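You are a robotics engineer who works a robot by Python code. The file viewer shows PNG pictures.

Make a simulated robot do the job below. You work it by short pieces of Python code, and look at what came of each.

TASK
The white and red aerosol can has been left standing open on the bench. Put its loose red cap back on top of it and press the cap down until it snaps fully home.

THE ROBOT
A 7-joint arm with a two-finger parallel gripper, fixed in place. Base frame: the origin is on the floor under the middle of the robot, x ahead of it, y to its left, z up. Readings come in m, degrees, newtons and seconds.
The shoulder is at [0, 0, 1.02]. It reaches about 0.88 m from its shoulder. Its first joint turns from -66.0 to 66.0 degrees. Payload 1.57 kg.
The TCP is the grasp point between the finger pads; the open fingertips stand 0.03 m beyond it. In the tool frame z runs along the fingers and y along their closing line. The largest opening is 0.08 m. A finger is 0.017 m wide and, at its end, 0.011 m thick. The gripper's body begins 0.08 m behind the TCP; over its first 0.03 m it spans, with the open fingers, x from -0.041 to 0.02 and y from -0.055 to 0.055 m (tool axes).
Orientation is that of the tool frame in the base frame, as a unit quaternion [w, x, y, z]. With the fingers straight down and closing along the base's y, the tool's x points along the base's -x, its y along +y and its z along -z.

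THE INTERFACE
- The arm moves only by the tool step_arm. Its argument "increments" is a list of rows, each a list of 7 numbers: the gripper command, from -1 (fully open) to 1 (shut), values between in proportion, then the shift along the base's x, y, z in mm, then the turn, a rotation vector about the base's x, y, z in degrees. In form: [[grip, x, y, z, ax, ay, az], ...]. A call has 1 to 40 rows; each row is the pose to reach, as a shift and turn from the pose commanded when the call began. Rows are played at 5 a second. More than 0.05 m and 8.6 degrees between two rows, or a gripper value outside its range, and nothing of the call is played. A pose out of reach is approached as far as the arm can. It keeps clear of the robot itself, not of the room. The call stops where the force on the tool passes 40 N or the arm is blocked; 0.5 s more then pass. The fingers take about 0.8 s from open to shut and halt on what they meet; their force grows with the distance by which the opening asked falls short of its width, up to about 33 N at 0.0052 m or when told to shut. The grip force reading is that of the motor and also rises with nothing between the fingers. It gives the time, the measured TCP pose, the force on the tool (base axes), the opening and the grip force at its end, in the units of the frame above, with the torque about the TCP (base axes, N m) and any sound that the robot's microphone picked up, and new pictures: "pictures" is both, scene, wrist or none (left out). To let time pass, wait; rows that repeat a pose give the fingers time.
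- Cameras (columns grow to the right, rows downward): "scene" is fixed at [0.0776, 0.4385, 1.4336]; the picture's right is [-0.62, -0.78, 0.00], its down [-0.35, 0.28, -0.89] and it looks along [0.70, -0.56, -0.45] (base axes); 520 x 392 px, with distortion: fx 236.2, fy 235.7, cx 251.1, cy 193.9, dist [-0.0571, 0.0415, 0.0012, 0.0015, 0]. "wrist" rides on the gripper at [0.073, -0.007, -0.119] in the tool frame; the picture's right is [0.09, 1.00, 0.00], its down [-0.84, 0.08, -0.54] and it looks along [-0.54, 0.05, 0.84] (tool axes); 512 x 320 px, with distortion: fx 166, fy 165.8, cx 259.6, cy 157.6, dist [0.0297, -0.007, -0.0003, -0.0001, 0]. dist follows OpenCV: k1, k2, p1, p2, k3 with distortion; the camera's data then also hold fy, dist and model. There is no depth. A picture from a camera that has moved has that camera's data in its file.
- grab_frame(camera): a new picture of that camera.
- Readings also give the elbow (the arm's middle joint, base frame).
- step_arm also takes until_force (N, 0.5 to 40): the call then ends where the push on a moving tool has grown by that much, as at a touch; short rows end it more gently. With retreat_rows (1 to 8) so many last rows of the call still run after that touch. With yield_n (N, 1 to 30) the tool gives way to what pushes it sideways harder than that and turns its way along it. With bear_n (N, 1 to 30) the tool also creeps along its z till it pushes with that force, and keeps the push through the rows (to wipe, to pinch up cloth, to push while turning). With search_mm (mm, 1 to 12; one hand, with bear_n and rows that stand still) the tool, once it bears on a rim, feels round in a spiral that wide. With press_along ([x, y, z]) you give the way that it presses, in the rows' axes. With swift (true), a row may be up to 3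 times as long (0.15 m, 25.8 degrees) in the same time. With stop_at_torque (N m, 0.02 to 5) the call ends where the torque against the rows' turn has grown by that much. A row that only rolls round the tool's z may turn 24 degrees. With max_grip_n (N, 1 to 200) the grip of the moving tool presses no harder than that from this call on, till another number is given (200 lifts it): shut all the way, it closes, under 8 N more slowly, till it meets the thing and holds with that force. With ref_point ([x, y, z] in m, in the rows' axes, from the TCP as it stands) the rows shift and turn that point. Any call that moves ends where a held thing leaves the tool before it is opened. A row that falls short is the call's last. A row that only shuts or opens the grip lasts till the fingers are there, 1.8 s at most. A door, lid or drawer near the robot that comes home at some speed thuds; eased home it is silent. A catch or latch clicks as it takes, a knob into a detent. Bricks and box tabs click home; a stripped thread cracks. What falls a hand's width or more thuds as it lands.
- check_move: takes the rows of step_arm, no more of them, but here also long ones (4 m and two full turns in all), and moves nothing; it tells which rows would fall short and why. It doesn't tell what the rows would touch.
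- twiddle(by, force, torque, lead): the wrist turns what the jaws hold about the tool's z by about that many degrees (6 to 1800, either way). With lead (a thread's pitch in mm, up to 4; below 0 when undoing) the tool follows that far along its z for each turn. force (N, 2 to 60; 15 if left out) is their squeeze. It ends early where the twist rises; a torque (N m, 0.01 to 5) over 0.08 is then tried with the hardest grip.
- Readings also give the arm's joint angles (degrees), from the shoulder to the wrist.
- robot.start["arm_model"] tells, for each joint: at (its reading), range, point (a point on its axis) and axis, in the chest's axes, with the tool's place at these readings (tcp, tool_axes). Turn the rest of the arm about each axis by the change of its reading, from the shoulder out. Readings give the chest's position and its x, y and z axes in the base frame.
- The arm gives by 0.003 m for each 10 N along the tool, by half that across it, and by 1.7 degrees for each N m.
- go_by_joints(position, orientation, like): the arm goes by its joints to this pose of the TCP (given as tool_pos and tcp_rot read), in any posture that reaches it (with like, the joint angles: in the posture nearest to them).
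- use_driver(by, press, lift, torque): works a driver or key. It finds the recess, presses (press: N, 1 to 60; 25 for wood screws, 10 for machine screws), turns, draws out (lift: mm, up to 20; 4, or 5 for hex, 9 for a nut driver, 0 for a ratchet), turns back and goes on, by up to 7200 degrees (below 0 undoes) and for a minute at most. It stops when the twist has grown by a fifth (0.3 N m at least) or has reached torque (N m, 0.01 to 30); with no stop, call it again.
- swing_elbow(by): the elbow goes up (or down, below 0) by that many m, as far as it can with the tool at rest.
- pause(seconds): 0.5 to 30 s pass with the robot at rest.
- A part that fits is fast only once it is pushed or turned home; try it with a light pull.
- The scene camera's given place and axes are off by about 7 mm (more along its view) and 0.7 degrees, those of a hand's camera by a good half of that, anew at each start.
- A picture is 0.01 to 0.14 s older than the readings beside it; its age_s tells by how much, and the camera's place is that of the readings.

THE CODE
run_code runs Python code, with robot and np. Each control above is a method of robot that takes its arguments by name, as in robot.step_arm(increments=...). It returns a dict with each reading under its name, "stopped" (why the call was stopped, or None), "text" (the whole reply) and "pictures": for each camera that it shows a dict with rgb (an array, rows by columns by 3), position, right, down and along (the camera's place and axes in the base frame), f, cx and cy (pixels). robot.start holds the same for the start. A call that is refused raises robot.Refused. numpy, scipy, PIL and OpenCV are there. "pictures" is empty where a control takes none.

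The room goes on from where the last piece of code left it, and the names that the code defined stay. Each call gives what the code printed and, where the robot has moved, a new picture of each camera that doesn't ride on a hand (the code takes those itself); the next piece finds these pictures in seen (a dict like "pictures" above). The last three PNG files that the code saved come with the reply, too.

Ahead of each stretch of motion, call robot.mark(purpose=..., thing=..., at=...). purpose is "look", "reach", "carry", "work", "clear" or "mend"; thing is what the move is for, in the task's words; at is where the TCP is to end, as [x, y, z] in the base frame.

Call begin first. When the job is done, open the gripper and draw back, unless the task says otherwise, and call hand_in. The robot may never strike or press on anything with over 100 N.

Request:
begin()

```text
The code runs in /workdir/runs/start0.
t: 0.0
tool_pos: [0.2927, 0.1235, 1.2702]
tcp_rot: [-0.001, -0.001, 1.0, 0.0]
force: [-0.1, 0.2, -0.2]
torque: [0.02, 0.0, -0.04]
gripper_width: 0.0801
grip_force: 0.1
joint angles: [-23.0, 3.4, -2.0, 73.5, 0.0, 105.1, 23.0]
elbow: [0.0394, 0.0196, 1.3882]
chest position: [0.0006, 0.0003, 1.0207]
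chest axes: [[1.0, 0.0, 0.0], [0.0, 1.0, 0.0], [0.0, 0.0, 1.0]]
at 0 s; pictures: scene
```

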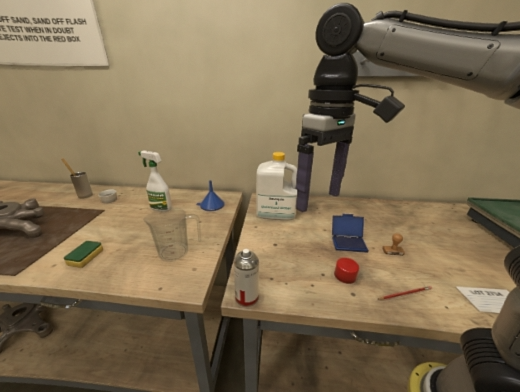

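```python
import numpy as np, cv2
from PIL import Image
print(robot.start.keys())
print({k:v for k,v in robot.start.items() if k not in('pictures','text')})
s=robot.grab_frame(camera='scene'); w=robot.grab_frame(camera='wrist')
print(s.keys())
def pic(r,name):
    return r['pictures'][name] if 'pictures' in r else r
S0=pic(s,'scene'); W0=pic(w,'wrist')
for P in (S0,W0): print({k:v for k,v in P.items() if k!='rgb'})
def save(P,fn,box=None,sc=3):
    im=Image.fromarray(P['rgb'] if isinstance(P,dict) else P)
    if box: im=im.crop(box)
    im=im.resize((im.width*sc,im.height*sc),Image.BICUBIC); im.save(fn)
save(S0,'a.png',(200,200,400,330),6); save(W0,'b.png',None,3)
```

```text
dict_keys(['stopped', 'text', 't', 'tool_pos', 'tcp_rot', 'force', 'torque', 'gripper_width', 'grip_force', 'joint angles', 'elbow', 'chest position', 'chest axes', 'pictures', 'arm_model'])
{'stopped': None, 't': 0.0, 'tool_pos': [0.2927, 0.1235, 1.2702], 'tcp_rot': [-0.001, -0.001, 1.0, 0.0], 'force': [-0.1, 0.2, -0.2], 'torque': [0.02, 0.0, -0.04], 'gripper_width': 0.0801, 'grip_force': 0.1, 'joint angles': [-23.0, 3.4, -2.0, 73.5, 0.0, 105.1, 23.0], 'elbow': [0.0394, 0.0196, 1.3882], 'chest position': [0.0006, 0.0003, 1.0207], 'chest axes': [[1.0, 0.0, 0.0], [0.0, 1.0, 0.0], [0.0, 0.0, 1.0]], 'arm_model': {'at': [-22.99, 3.45, -1.96, 73.46, -0.01, 105.06, 22.99], 'range': [[-64.0, 64.0], [-84.0, 118.0], [-26.0, 95.0], [2.0, 147.0], [-164.0, 164.0], [-115.0, 115.0], [-172.0, 172.0]], 'point': [[0.0, 0.0, -0.118], [0.0, 0.0, 0.0], [0.0102, 0.0043, 0.1845], [0.041, 0.0174, 0.3685], [0.1168, 0.0495, 0.4203], [0.2923, 0.124, 0.4716], [0.2923, 0.124, 0.4056]], 'axis': [[0.0, 0.0, -1.0], [-0.3906, 0.9206, 0.0], [-0.3906, 0.9206, 0.0], [-0.3906, 0.9206, 0.0], [0.889, 0.3772, 0.2598], [-0.3906, 0.9206,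 -0.0001], [-0.0001, -0.0001, -1.0]], 'slides': [False, False, False, False, False, False, False], 'tcp': [0.2923, 0.124, 0.2506], 'tool_axes': [[-1.0, 0.0, 0.0001], [0.0, 1.0, -0.0001], [-0.0001, -0.0001, -1.0]]}}
dict_keys(['stopped', 'text', 'taken', 'pictures'])
{'position': array([0.0776, 0.4385, 1.4336]), 'right': array([-0.621 , -0.7838,  0.    ]), 'down': array([-0.3497,  0.2771, -0.8949]), 'along': array([ 0.7014, -0.5558, -0.4462]), 'f': 236.2, 'cx': 251.1, 'cy': 193.9, 'fy': 235.7, 'dist': array([-0.0571,  0.0415,  0.0012,  0.0015,  0.    ]), 'model': 'radial', 'age_s': 0.093}
{'position': array([0.2188, 0.1166, 1.3898]), 'right': array([-9.150e-02,  9.959e-01,  3.000e-04]), 'down': array([0.8371, 0.0767, 0.5416]), 'along': array([ 0.5393,  0.0497, -0.8406]), 'f': 166.0, 'cx': 259.6, 'cy': 157.6, 'fy': 165.8, 'dist': array([ 0.0297, -0.007 , -0.0003, -0.0001,  0.    ]), 'model': 'radial', 'age_s': 0.115}
at 0 s; pictures: a.png, b.png
```

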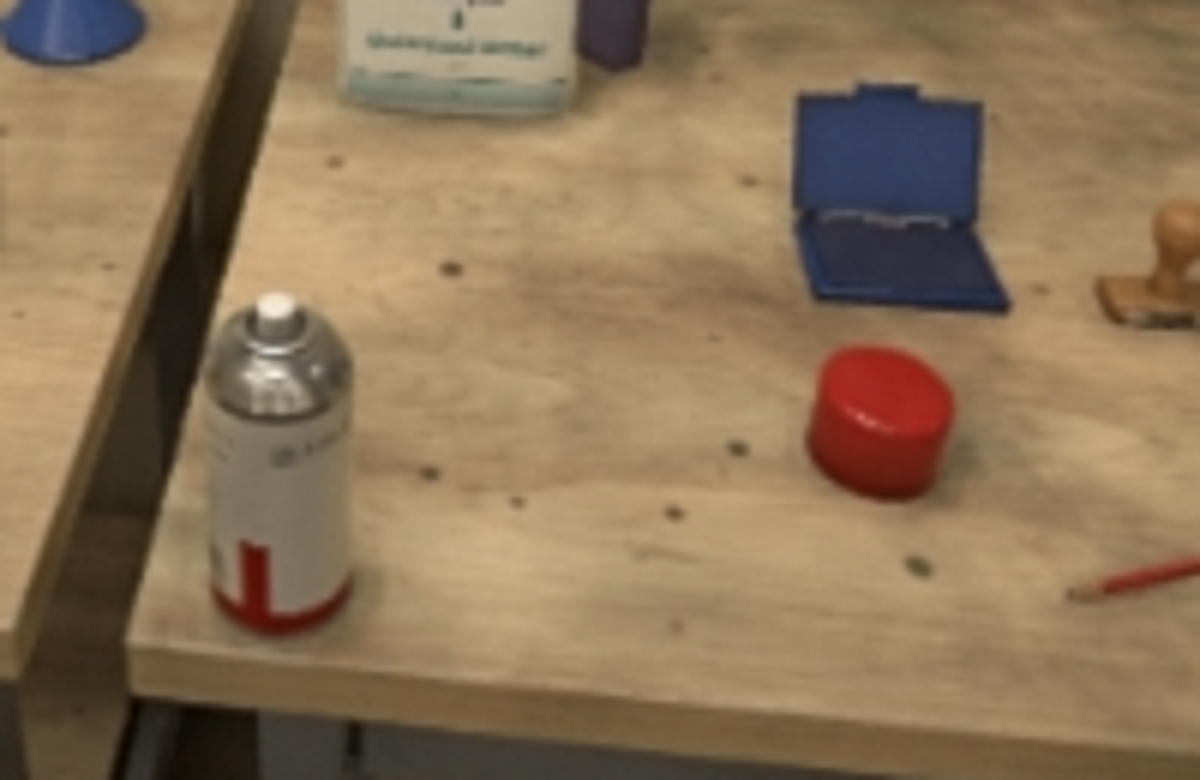

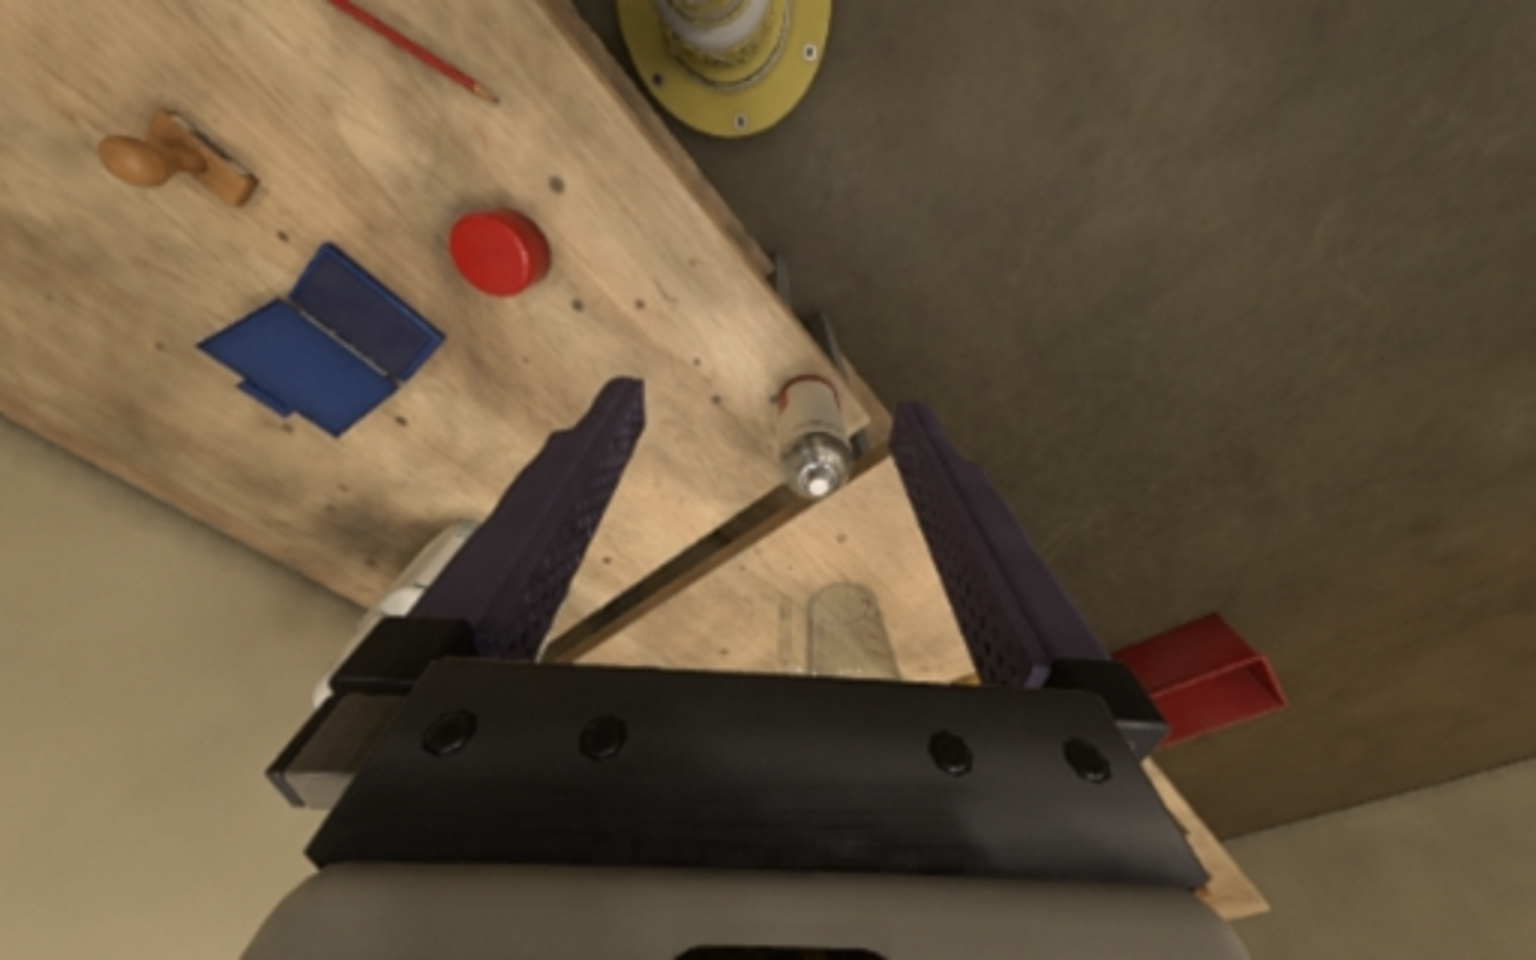

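```python
def K(P): return np.array([[P['f'],0,P['cx']],[0,P['fy'],P['cy']],[0,0,1.]])
def Rm(P): return np.array([P['right'],P['down'],P['along']]).T
def ray(P,u,v):
    n=cv2.undistortPoints(np.array([[[u,v]]],float),K(P),np.array(P['dist']))[0,0]
    d=Rm(P)@np.array([n[0],n[1],1]); return np.array(P['position']),d/np.linalg.norm(d)
def proj(P,X):
    X=np.atleast_2d(X).astype(float); c=(X-P['position'])@Rm(P)
    return cv2.projectPoints(c,np.zeros(3),np.zeros(3),K(P),np.array(P['dist']))[0][:,0]
def tri(rs):
    A=0;b=0
    for o,d in rs:
        M=np.eye(3)-np.outer(d,d);A=A+M;b=b+M@o
    X=np.linalg.solve(A,b); return X,[np.linalg.norm(np.cross(X-o,d)) for o,d in rs]
def onz(P,u,v,z):
    o,d=ray(P,u,v); return o+d*(z-o[2])/d[2]
sp=lambda x,y:(200+(x+.5)/6-.5,200+(y+.5)/6-.5)
wp=lambda x,y:((x+.5)/3-.5,(y+.5)/3-.5)
pairs={'nozzle':((277,303),(819,486)),'captop':((887,385),(486,252)),'k1':((918,566),(557,184)),'k2':((737,448),(577,305)),'k3':((674,513),(640,303)),'k4':((517,502),(697,361)),'k5':((430,472),(716,399)),'pencil':((1068,596),(497,101)),'pad':((1010,306),(329,243)),'pad2':((815,298),(445,338)),'k6':((1040,289),(283,236)),'k7':((748,180),(401,420)),'k8':((335,161),(607,560))}
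for k,(a,b) in pairs.items():
    X,e=tri([ray(S0,*sp(*a)),ray(W0,*wp(*b))]); print(k,X.round(4),np.round(e,4))
save(W0,'b.png',(130,50,310,180),7)
```

```text
nozzle [0.4404 0.1686 1.0562] [0.0011 0.0011]
captop [ 0.3159 -0.1219  0.9315] [0.0019 0.0019]
k1 [ 0.262  -0.0722  0.8882] [0.0002 0.0002]
k2 [ 0.3637 -0.0703  0.8849] [0.0005 0.0005]
k3 [ 0.355  -0.008   0.8881] [0.0004 0.0004]
k4 [0.408  0.0473 0.8887] [0.0008 0.0008]
k5 [0.4487 0.0679 0.8893] [0.0009 0.0009]
pencil [ 0.2093 -0.11    0.8889] [0.0003 0.0003]
pad [ 0.329  -0.2825  0.8898] [0.0007 0.0007]
pad2 [ 0.4106 -0.2089  0.8817] [0.0012 0.0012]
k6 [ 0.3315 -0.3333  0.8744] [0.0004 0.0004]
k7 [ 0.5141 -0.2862  0.8766] [0.001 0.001]
k8 [ 0.6967 -0.0725  0.8872] [0.0025 0.0025]
at 0 s; pictures: b.png
```

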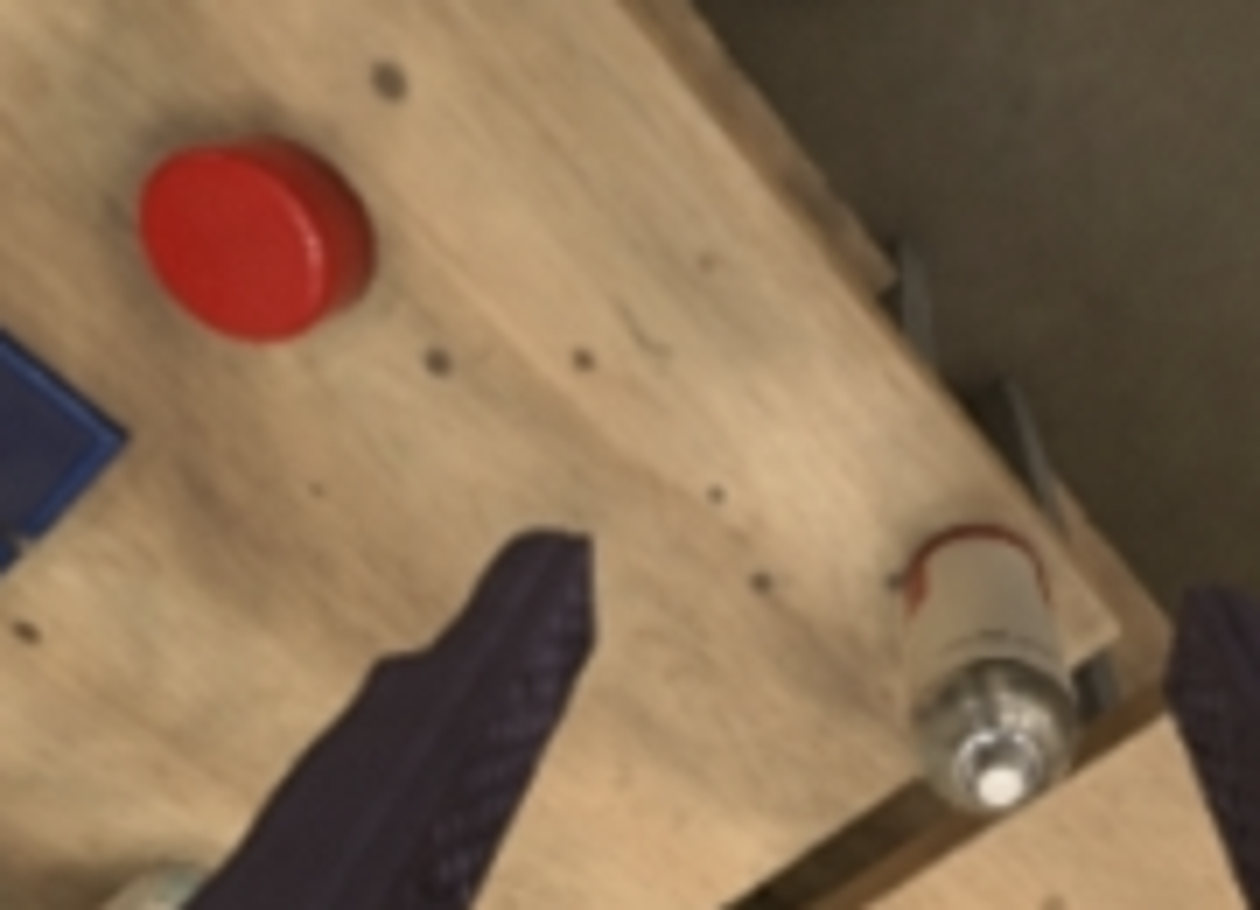

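```python
from scipy.optimize import least_squares
from scipy.ndimage import map_coordinates
def redness(P):
    a=P['rgb'].astype(float); return (a[...,0]-a[...,1])/(a[...,0]+a[...,1]+10)
def redcontour(P,c,th=0.4,sc=6):
    m=cv2.resize(redness(P),None,fx=sc,fy=sc,interpolation=cv2.INTER_CUBIC)
    n,l=cv2.connectedComponents((m>th).astype(np.uint8))
    mm=(l==l[int(c[1]*sc),int(c[0]*sc)]).astype(np.uint8)
    cs,_=cv2.findContours(mm,cv2.RETR_EXTERNAL,cv2.CHAIN_APPROX_NONE)
    c=max(cs,key=len)[:,0].astype(float); return ((c+.5)/sc-.5)[::4]
th=np.linspace(0,2*np.pi,90,endpoint=False)
def circ(x,y,z,r): return np.c_[x+r*np.cos(th),y+r*np.sin(th),np.full_like(th,z)]
def hull(P,pts):
    p=proj(P,pts).astype(np.float32); return cv2.convexHull(p)
def sd(h,pts): return np.array([cv2.pointPolygonTest(h,(float(a),float(b)),True) for a,b in pts])
cS=redcontour(S0,(347,270)); cW=redcontour(W0,(165,84))
def res(p):
    x,y,z0,z1,r=p; pts=np.r_[circ(x,y,z0,r),circ(x,y,z1-.002,r),circ(x,y,z1,r-.002)]
    return np.r_[sd(hull(S0,pts),cS),sd(hull(W0,pts),cW)]
o=least_squares(res,[.316,-.122,.888,.931,.03],diff_step=1e-3,x_scale=.01); print(o.x,np.std(o.fun))
def overlay(P,curves,fn,box,sc=6,dots=None):
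    im=Image.fromarray(P['rgb']).crop(box); im=np.array(im.resize((im.width*sc,im.height*sc),Image.BICUBIC))
    for c in curves:
        p=(proj(P,c)-box[:2]+.5)*sc-.5
        for q in p: cv2.circle(im,(int(round(q[0])),int(round(q[1]))),1,(0,255,255),-1)
    if dots is not None:
        for q in (dots-box[:2]+.5)*sc-.5: cv2.circle(im,(int(round(q[0])),int(round(q[1]))),1,(0,255,0),-1)
    Image.fromarray(im).save(fn)
x,y,z0,z1,r=o.x
cur=[circ(x,y,z0,r),circ(x,y,z1,r),circ(.4404,.1686,.888,.03),circ(.4404,.1686,1.02,.03),circ(.4404,.1686,1.056,.006)]
overlay(S0,cur,'a.png',(220,235,380,320),8,cS); overlay(W0,cur,'b.png',(130,50,310,180),7,cW)
```

```text
[ 0.3191998  -0.12495214  0.88269628  0.92727     0.03010231] 0.405410765318974
at 0 s; pictures: a.png, b.png
```

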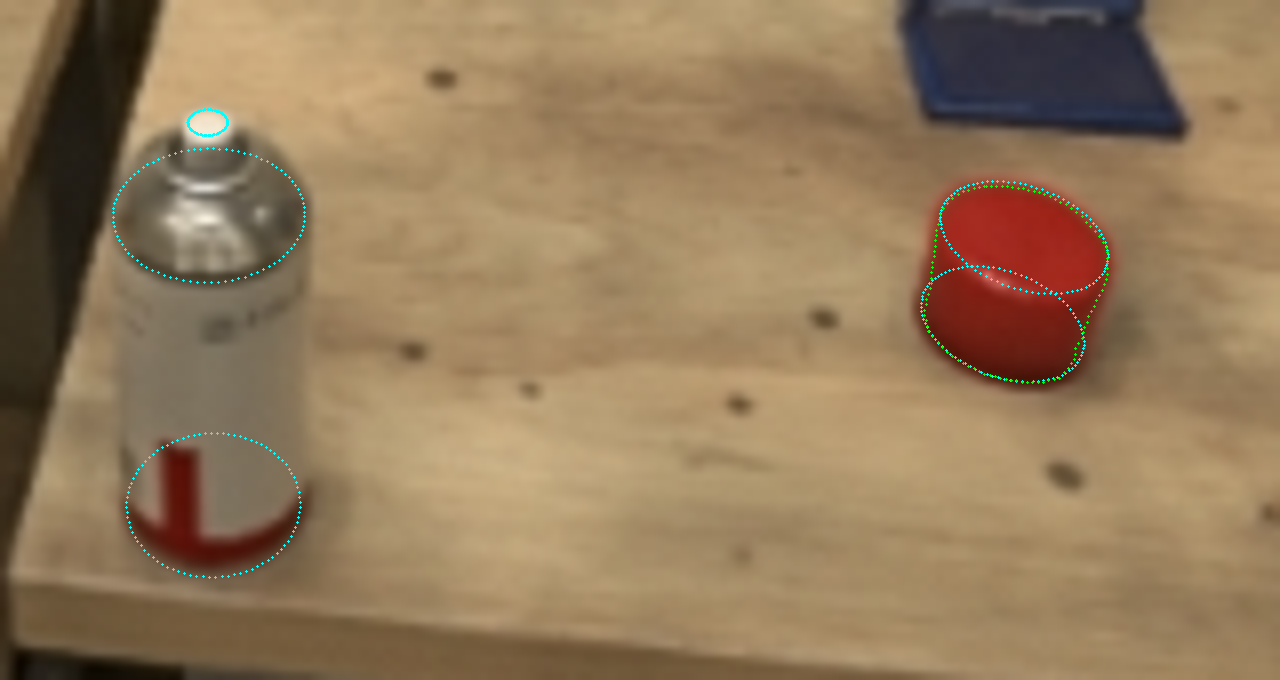

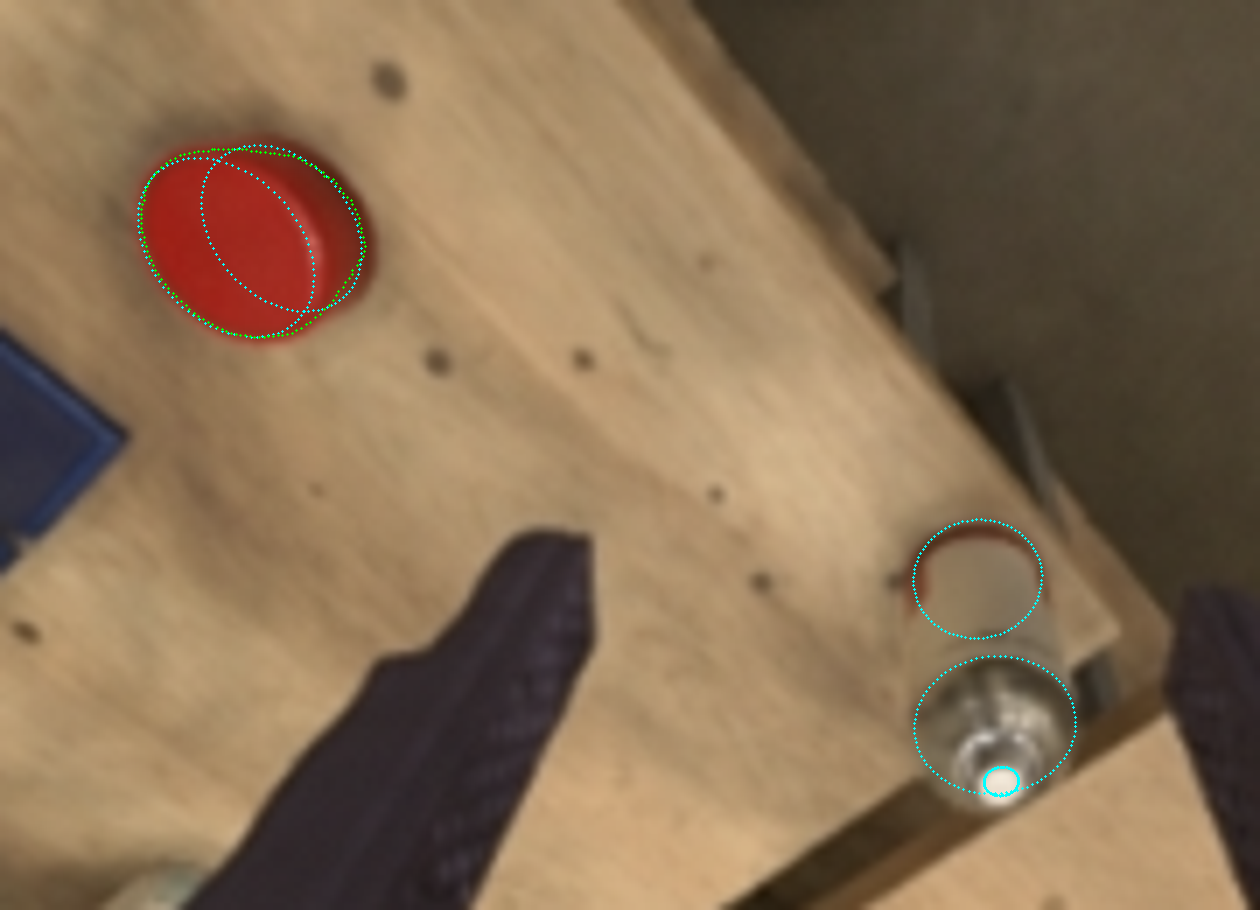

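```python
from scipy.spatial.transform import Rotation as Rot
views=[(robot.start['tool_pos'],robot.start['tcp_rot'],W0)]
def mj(n):
    t=np.arange(1,n+1)/n; return 3*t**2-2*t**3
def line(d,n,g,rot=(0,0,0)):
    return [[g,*(np.array(d)*1000*s),*(np.array(rot)*s)] for s in mj(n)]
def show(r):
    print({k:r[k] for k in r if k in('t','stopped','tool_pos','tcp_rot','force','torque','gripper_width','grip_force')}); 
    if 'ound' in r['text'] or 'hear' in r['text']: print(r['text'])
cur=np.array(robot.start['tool_pos'])
tgt=np.array([0.318,-0.124,1.02])
rows=line(tgt-cur,13,-1)
print(robot.check_move(increments=rows)['text'])
print(robot.check_move(increments=[[-1,*((np.array(p)-cur)*1000),0,0,0] for p in ([.318,-.124,.925],[.35,0,1.1],[.44,.168,1.13],[.44,.168,1.04])])['text'])
```

```text
every row is in reach
every row is in reach
at 0 s; pictures: scene
```

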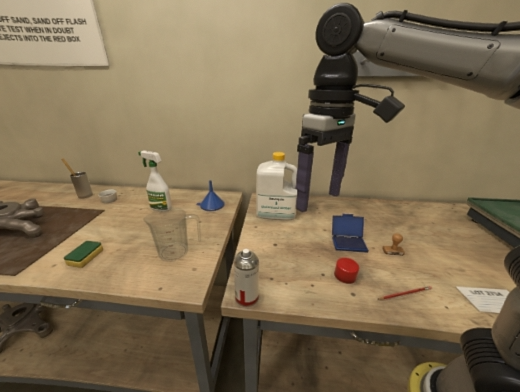

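```python
robot.mark(purpose='reach',thing='red cap',at=[0.318,-0.124,1.01])
tgt=np.array([0.318,-0.124,1.01])
r=robot.step_arm(increments=line(tgt-cur,13,-1)); show(r); cmd=tgt.copy()
W1=robot.grab_frame(camera='wrist')['pictures']['wrist']; S1=robot.grab_frame(camera='scene')['pictures']['scene']
views.append((r['tool_pos'],r['tcp_rot'],W1))
print({k:v for k,v in W1.items() if k!='rgb'})
save(W1,'b.png',None,3)
```

```text
{'stopped': None, 't': 3.0, 'tool_pos': [0.3182, -0.1248, 1.0103], 'tcp_rot': [-0.001, -0.001, 1.0, 0.0], 'force': [-0.5, -0.6, 0.0], 'torque': [-0.03, -0.04, 0.01], 'gripper_width': 0.0801, 'grip_force': 0.1}
{'position': array([ 0.2428, -0.1326,  1.1282]), 'right': array([-9.260e-02,  9.957e-01, -2.000e-04]), 'down': array([0.8368, 0.078 , 0.5419]), 'along': array([ 0.5396,  0.05  , -0.8404]), 'f': 166.0, 'cx': 259.6, 'cy': 157.6, 'fy': 165.8, 'dist': array([ 0.0297, -0.007 , -0.0003, -0.0001,  0.    ]), 'model': 'radial', 'age_s': 0.094}
at 3 s; pictures: scene, b.png
```

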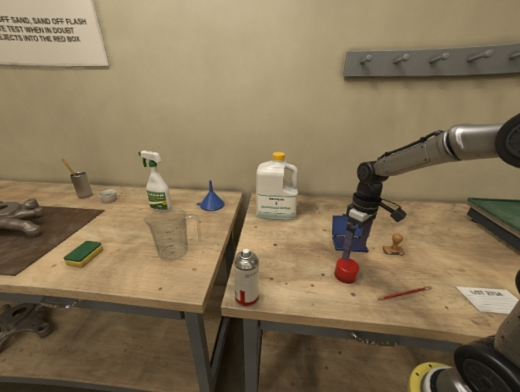

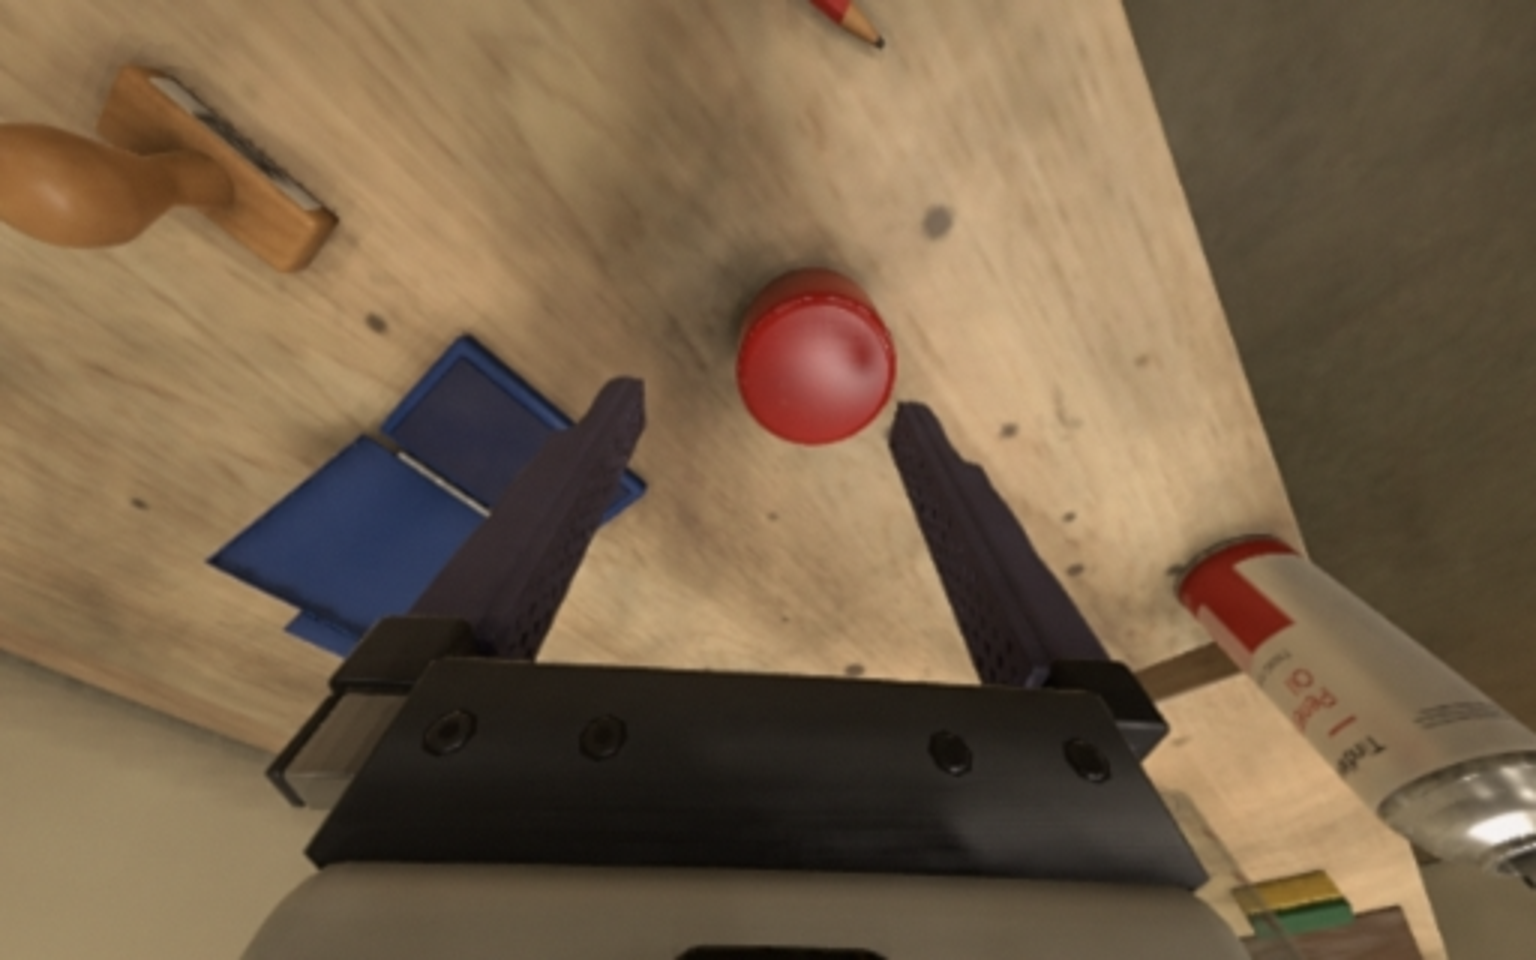

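```python
def q2R(q): return Rot.from_quat([q[1],q[2],q[3],q[0]]).as_matrix()
for tp,q,W in views:
    R=q2R(q); print(R.T@(W['position']-tp),(R.T@Rm(W)).T.round(4))
def refine(P,uv,rad=3):
    g=cv2.GaussianBlur(P['rgb'].astype(float).mean(2),(0,0),0.6)
    u,v=uv
    for _ in range(4):
        xs=np.linspace(-rad,rad,25); X,Y=np.meshgrid(xs,xs)
        val=map_coordinates(g,[v+Y,u+X],order=3); rr=np.hypot(X,Y)
        bg=np.median(val[(rr>rad*.85)]); w_=np.clip(bg-val-0.3*(bg-val[rr<rad*.7].min()),0,None)*(rr<rad)
        u+=(w_*X).sum()/w_.sum(); v+=(w_*Y).sum()/w_.sum()
    return (u,v)
w1={'k1':(937,221),'k2':None,'k3':(1009,430),'k4':(1069,517),'k5':(1075,569),'pencil':(883,46),'pad':(467,335),'pad2':(648,489),'k6':(376,323)}
for k,(a,b) in pairs.items():
    X,e=tri([ray(S0,*sp(*a)),ray(W0,*wp(*b))]); print(k,((proj(W1,X)[0]+.5)*3).round(), w1.get(k))
save(W1,'b.png',(220,60,380,240),6)
save(S1,'a.png',(300,170,420,300),8)
```

```text
[ 0.0741527  -0.00675195 -0.11945195] [[ 8.950e-02  9.961e-01 -1.000e-04]
 [-8.362e-01  7.500e-02 -5.433e-01]
 [-5.411e-01  4.860e-02  8.395e-01]]
[ 0.0756511  -0.00764895 -0.11774895] [[ 9.060e-02  9.959e-01  4.000e-04]
 [-8.359e-01  7.630e-02 -5.436e-01]
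 [-5.414e-01  4.890e-02  8.393e-01]]
nozzle [1569.  893.] None
captop [790. 366.] None
k1 [917. 219.] (937, 221)
k2 [873. 427.] None
k3 [992. 425.] (1009, 430)
k4 [1055.  512.] (1069, 517)
k5 [1062.  566.] (1075, 569)
pencil [851.  45.] (883, 46)
pad [449. 329.] (467, 335)
pad2 [625. 476.] (648, 489)
k6 [360. 315.] (376, 323)
k7 [525. 587.] None
k8 [800. 757.] None
at 3 s; pictures: b.png, a.png
```

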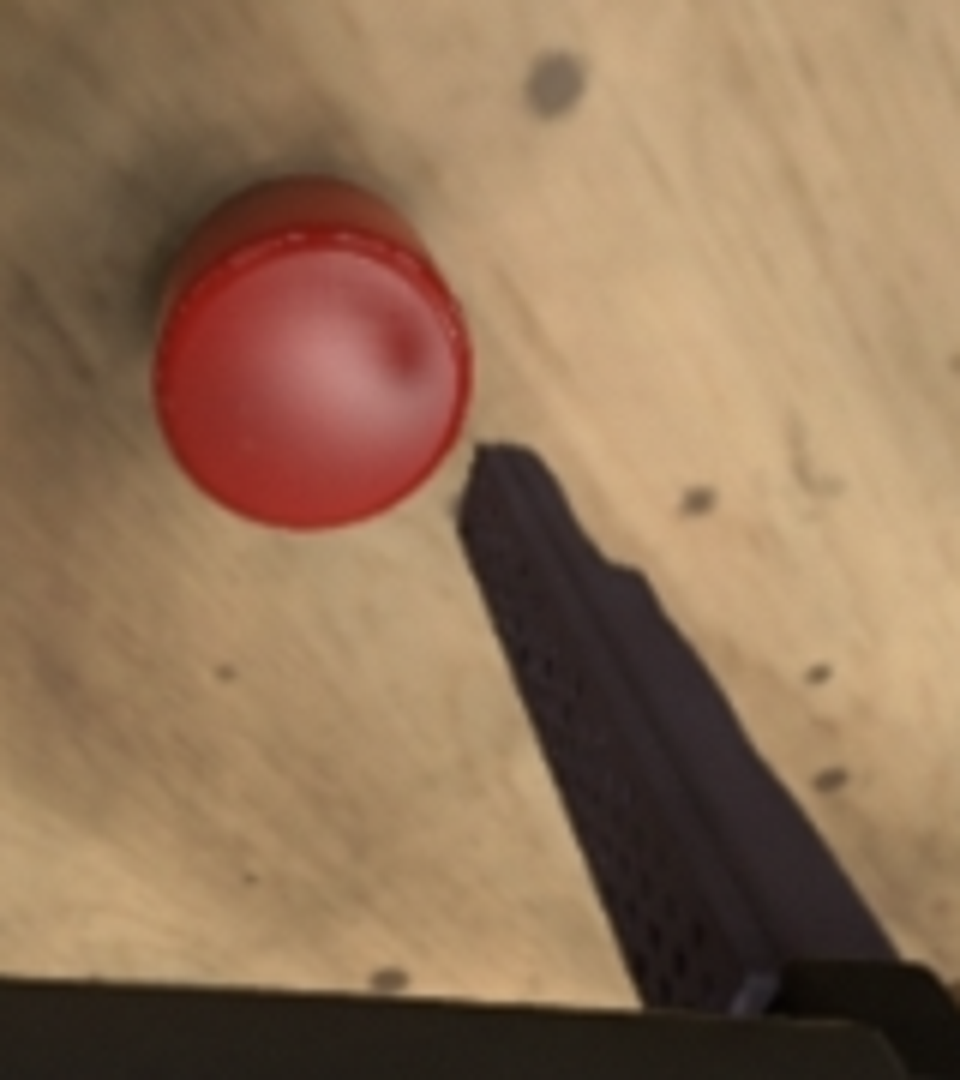

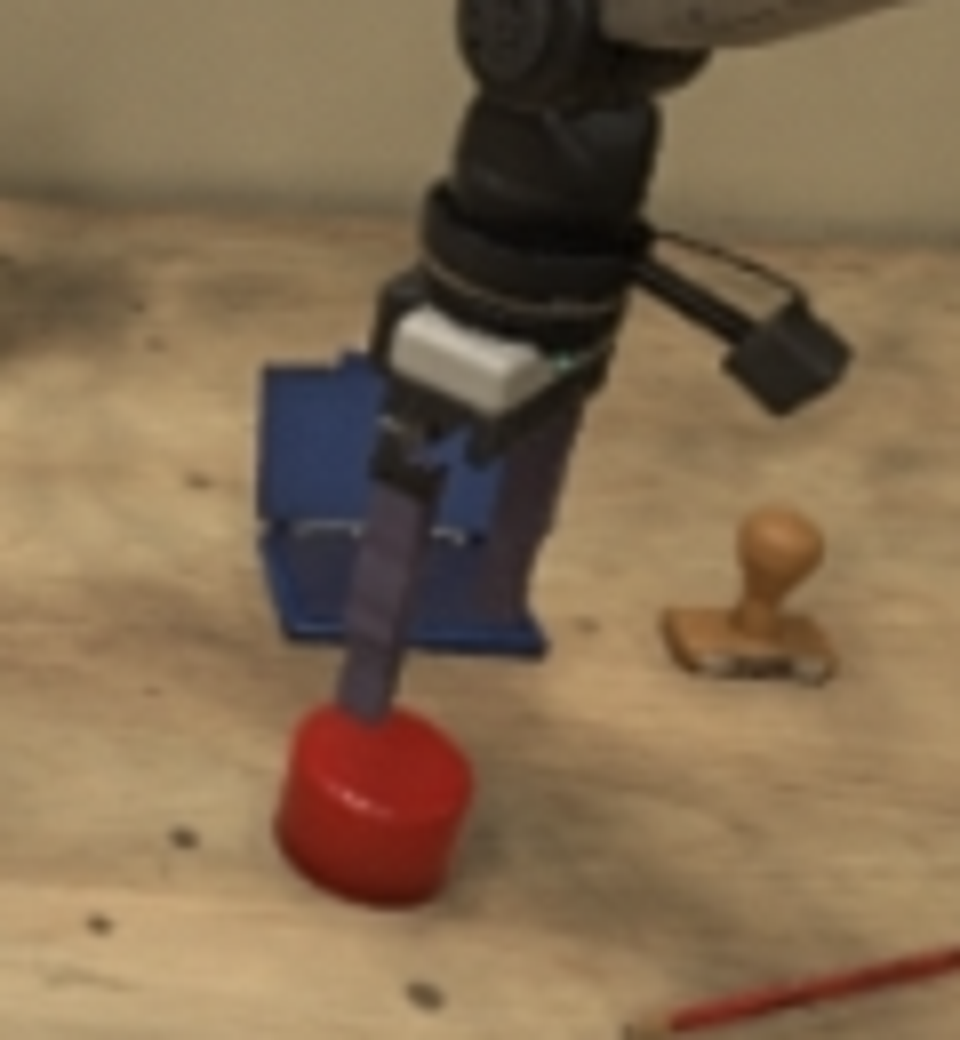

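```python
def camW(tp,R,d=np.zeros(6)):
    pos_t=np.array([0.0735,-0.0072,-0.119])+d[:3]
    Rt=np.array([[0.0900,0.9960,0.0],[-0.8360,0.0757,-0.5434],[-0.5412,0.0488,0.8394]]).T
    U,_,V=np.linalg.svd(Rt); Rt=U@V
    Rt=Rot.from_rotvec(d[3:]).as_matrix()@Rt; M=R@Rt
    P=dict(W0); P.update(position=np.array(tp)+R@pos_t,right=M[:,0],down=M[:,1],along=M[:,2]); return P
def camS(d,img=S0):
    M=Rot.from_rotvec(d[3:]).as_matrix()@Rm(S0); P=dict(img); P.update(position=S0['position']+d[:3],right=M[:,0],down=M[:,1],along=M[:,2]); return P
R0=q2R(views[0][1]); tp0=np.array(views[0][0])
Pw=camW(np.zeros(3),np.eye(3))
for y in(-.04,.04):
    for x in (.0085,-.0085): print(x,y,((proj(Pw,[x,y,.03])[0]+.5)*3).round())
save(W0,'b.png',(185,110,335,180),9)
save(S0,'a.png',(285,120,365,220),10)
```

```text
0.0085 -0.04 [659. 383.]
-0.0085 -0.04 [661. 430.]
0.0085 0.04 [907. 404.]
-0.0085 0.04 [895. 449.]
at 3 s; pictures: b.png, a.png
```

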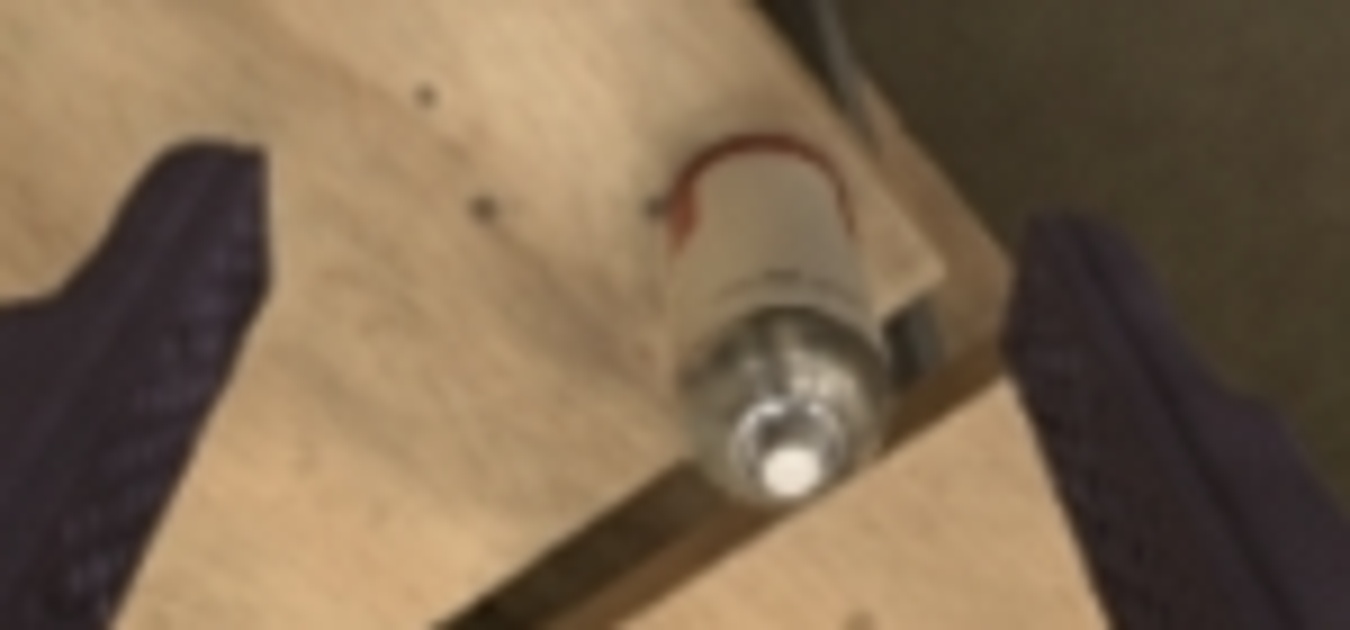

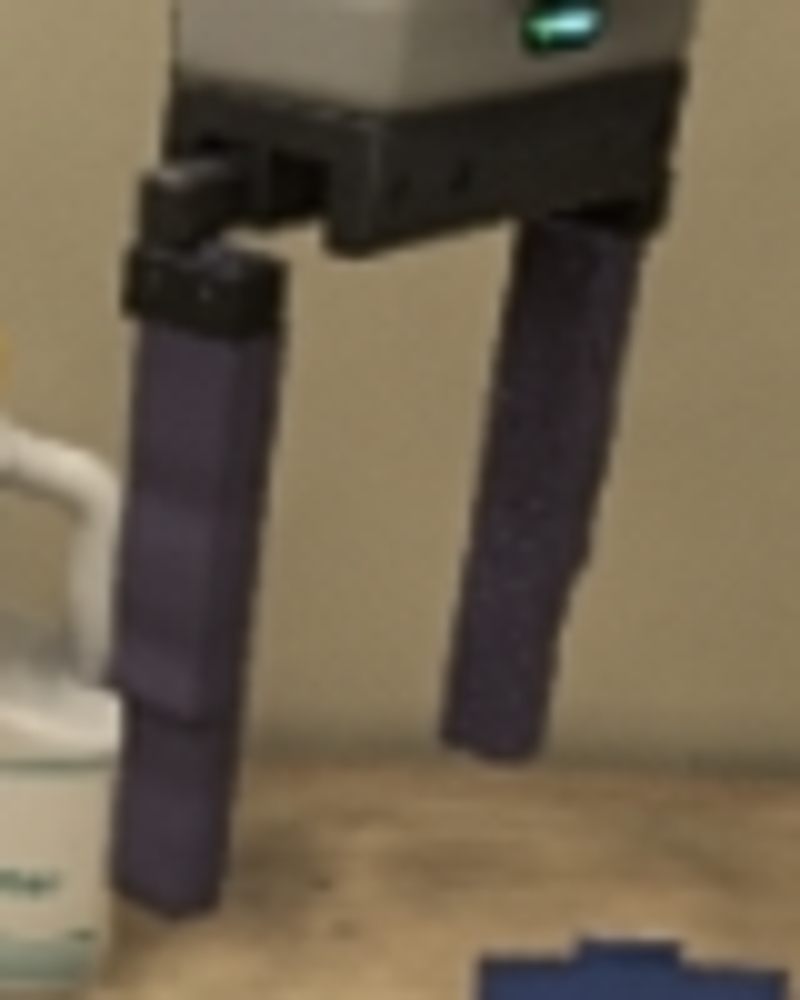

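```python
# observations: name -> {view: uv}
obs={}
for k,(a,b) in pairs.items():
    if k in('captop',): continue
    obs[k]={'S':sp(*a),0:wp(*b)}
    if w1.get(k): obs[k][1]=wp(*w1[k])
obs['k7'][1]=None; del obs['k7'][1]
obs['k9']={0:wp(160,346),1:wp(139,503)}
obs['k10']={'S':sp(677,627),0:wp(693,262),1:wp(1142,360)}
obs['k11']={'S':sp(451,268),1:wp(854,669)}
obs['k12']={0:wp(526,360),1:wp(773,516),'S':sp(713,338)}
imgs={'S':S0,0:W0,1:W1}
for k in obs:
    if k.startswith('k'):
        for v in obs[k]:
            rad=3 if not(k=='k1' and v==1) else 8
            if k=='k1' and v!=1: rad=4.5
            if v==1 and k!='k1': rad=4.5
            n=refine(imgs[v],obs[k][v],rad); 
            if np.hypot(*(np.array(n)-obs[k][v]))<1.2: obs[k][v]=n
            else: print('skip',k,v,n,obs[k][v])
def poseOf(v):
    tp,q,W=views[v]; R=q2R(q)
    Rn=Rm(W)@Rm(camW(np.zeros(3),np.eye(3))).T; U,_,V=np.linalg.svd(Rn); Rn=U@V
    t2=W['position']-Rn@np.array([0.0735,-0.0072,-0.119])
    return (np.array(tp)+t2)/2,Rn
tipsW=[((.0085,-.04,.03),(214.1,126.2)),((-.0085,-.04,.03),(214.6,141.7)),((.0085,.04,.03),(298.7,133.7)),((-.0085,.04,.03),(295.8,147.8))]
c10=lambda x,y:(285+x/10-.5,120+y/10-.5)
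tipsS=[(0,(-.0085,-.04,.03),c10(443,742)),(0,(.0085,-.04,.03),c10(510,764)),(0,(-.0085,.051,.03),c10(113,890)),(0,(.0085,.051,.03),c10(175,917)),(0,(.0085,.04,.03),c10(218,908))]
def BA(verbose=True):
    names=list(obs); nv=len(views)
    X0=[]
    for k in names:
        X0.append(tri([ray(imgs[v],*uv) for v,uv in obs[k].items()])[0])
    p0=np.r_[np.zeros(12),.888,np.zeros(6*nv),np.ravel(X0)]
    def cams(p):
        C={'S':camS(p[:6])}; T={}
        for v in range(nv):
            tp,R=poseOf(v); e=p[13+6*v:19+6*v]; T[v]=(tp+e[:3],Rot.from_rotvec(e[3:]).as_matrix()@R); C[v]=camW(*T[v],p[6:12])
        return C,T
    def f(p,lab=False):
        C,T=cams(p); X=p[13+6*nv:].reshape(-1,3); r=[p[:3]/.005,p[3:6]/.008,p[6:9]/.003,p[9:12]/.005]
        e=p[13:13+6*nv].reshape(-1,6); r+=[e[:,:3].ravel()/.0007,e[:,3:].ravel()/.0015]
        for k,x in zip(names,X):
            for v,uv in obs[k].items():
                d=(proj(C[v],x)[0]-uv); r.append(d/(.3 if k[0]=='k' or k=='nozzle' else .8))
                if lab: print(k,v,d.round(2),end='; ')
            if k[0]=='k': r.append([(x[2]-p[12])/.0003])
            if lab: print(x.round(4))
        Pw=camW(np.zeros(3),np.eye(3),p[6:12])
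        for x,uv in tipsW:
            d=proj(Pw,x)[0]-uv; r.append(d/1.)
            if lab: print('tipW',d.round(2))
        for v,x,uv in tipsS:
            d=proj(C['S'],T[v][0]+T[v][1]@np.array(x))[0]-uv; r.append(d/1.)
            if lab: print('tipS',d.round(2))
        return np.concatenate(r)
    o=least_squares(f,p0,x_scale=.001,loss='soft_l1',f_scale=2)
    if verbose: f(o.x,True)
    print('scene',o.x[:3].round(4),np.degrees(o.x[3:6]).round(2),'wrist',o.x[6:9].round(4),np.degrees(o.x[9:12]).round(2),'z',o.x[12].round(4)); print(o.x[13:13+6*nv].reshape(-1,6).round(4))
    C,T=cams(o.x)
    for v in C: C[v]['rgb']=imgs[v]['rgb']
    return o.x,C,T,dict(zip(names,o.x[13+6*nv:].reshape(-1,3)))
pp,C,T,XX=BA()
```

```text
skip k11 1 (np.float64(283.47741637134413), np.float64(227.79656798887086)) (284.3333333333333, 222.66666666666666)
skip k12 S (np.float64(320.75382687062756), np.float64(250.01772572827943)) (318.4166666666667, 255.91666666666669)
nozzle S [0.03 0.03]; nozzle 0 [0.01 0.04]; [0.4401 0.1735 1.0604]
k1 S [-0.12  0.05]; k1 0 [-0.07  0.12]; k1 1 [-0.   -0.09]; [ 0.2644 -0.062   0.8985]
k2 S [-0.02 -0.  ]; k2 0 [-0.01 -0.01]; [ 0.3618 -0.057   0.8985]
k3 S [-0.08 -0.05]; k3 0 [-0.07  0.01]; k3 1 [ 0.02 -0.05]; [0.3556 0.0012 0.8985]
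k4 S [0.02 0.62]; k4 0 [ 0.26 -0.37]; k4 1 [-0.29  0.33]; [0.4084 0.0545 0.8986]
k5 S [-0.02 -0.16]; k5 0 [-0.09 -0.03]; k5 1 [ 0.1  -0.01]; [0.4482 0.0758 0.8984]
pencil S [-0.47 -0.2 ]; pencil 0 [0.2  0.46]; pencil 1 [-0.12 -0.39]; [ 0.2131 -0.0958  0.9025]
pad S [-0.26  0.42]; pad 0 [-0.32 -0.42]; pad 1 [0.05 0.27]; [ 0.327  -0.2583  0.9071]
pad2 S [-0.14 -0.33]; pad2 0 [ 0.04 -0.01]; pad2 1 [ 0.01 -0.16]; [ 0.4047 -0.1849  0.9041]
k6 S [ 0.15 -0.15]; k6 0 [0.08 0.13]; k6 1 [ 0.01 -0.06]; [ 0.3283 -0.3016  0.8985]
k7 S [-0.1  -0.05]; k7 0 [-0.03 -0.09]; [ 0.5035 -0.2592  0.8985]
k8 S [ 0.03 -0.02]; k8 0 [0.03 0.01]; [ 0.6899 -0.0607  0.8985]
k9 0 [-0.06  0.13]; k9 1 [ 0.03 -0.09]; [ 0.4423 -0.4601  0.8985]
k10 S [-0.    0.01]; k10 0 [-0.04 -0.12]; k10 1 [0.02 0.08]; [0.314  0.0508 0.8985]
k11 S [ 0.16 -0.06]; k11 1 [0.08 0.09]; [ 0.5579 -0.0441  0.8984]
k12 0 [0.   0.07]; k12 1 [0.02 0.  ]; k12 S [0.08 0.02]; [ 0.4221 -0.1158  0.8985]
tipW [ 0.51 -0.17]
tipW [1.   0.41]
tipW [-0.14 -0.76]
tipW [-0.92  0.4 ]
tipS [-0.94 -0.69]
tipS [0.22 0.3 ]
tipS [-0.99 -0.56]
tipS [0.75 0.83]
tipS [ 0.92 -0.41]
scene [ 0.0009  0.0024 -0.0005] [-0.16 -0.23  0.24] wrist [-0.0012  0.0025  0.0019] [-0.47 -0.12 -0.07] z 0.8985
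[[ 0.      0.     -0.0002 -0.0004  0.      0.0008]
 [-0.     -0.0001  0.0002  0.0009 -0.0002 -0.0009]]
at 3 s; pictures: none, as the robot has not moved
```

```python
def gcontour(P,c,sc=6):
    # half-way contour in the green channel ratio to local bench
    return redcontour(P,c,0.33,sc)
cs={'S':gcontour(S0,(347,270)),0:gcontour(W0,(165,84)),1:gcontour(W1,(255,130))}
# view 1: keep outer hull only
h=cv2.convexHull(cs[1].astype(np.float32)); cs[1]=cs[1][np.abs(sd(h,cs[1]))<.4]
def capmodel(x,y,z0,z1,r): return np.r_[circ(x,y,z0,r),circ(x,y,z1-.002,r),circ(x,y,z1,r-.002)]
def res(p):
    pts=capmodel(p[0],p[1],pp[12],p[2],p[3])
    return np.concatenate([sd(hull(C[v],pts),cs[v]) for v in cs])
o=least_squares(res,[.316,-.11,.94,.03],diff_step=1e-3,x_scale=.01,loss='soft_l1',f_scale=.4); print(o.x,np.std(o.fun))
x,y,z1,r_=o.x; z0=pp[12]
n=XX['nozzle']
cur=[circ(x,y,z0,r_),circ(x,y,z1,r_),circ(n[0],n[1],z0,.031),circ(n[0],n[1],1.024,.031),circ(*n,.006)]
overlay(C['S'],cur,'a.png',(220,235,380,320),8); overlay(C[1],cur,'b.png',(230,70,512,310),5);overlay(C[0],cur,'c.png',(130,50,310,180),7)
```

```text
[ 0.31813674 -0.10724593  0.94419376  0.03002475] 0.6433832410297239
at 3 s; pictures: a.png, b.png, c.png
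```

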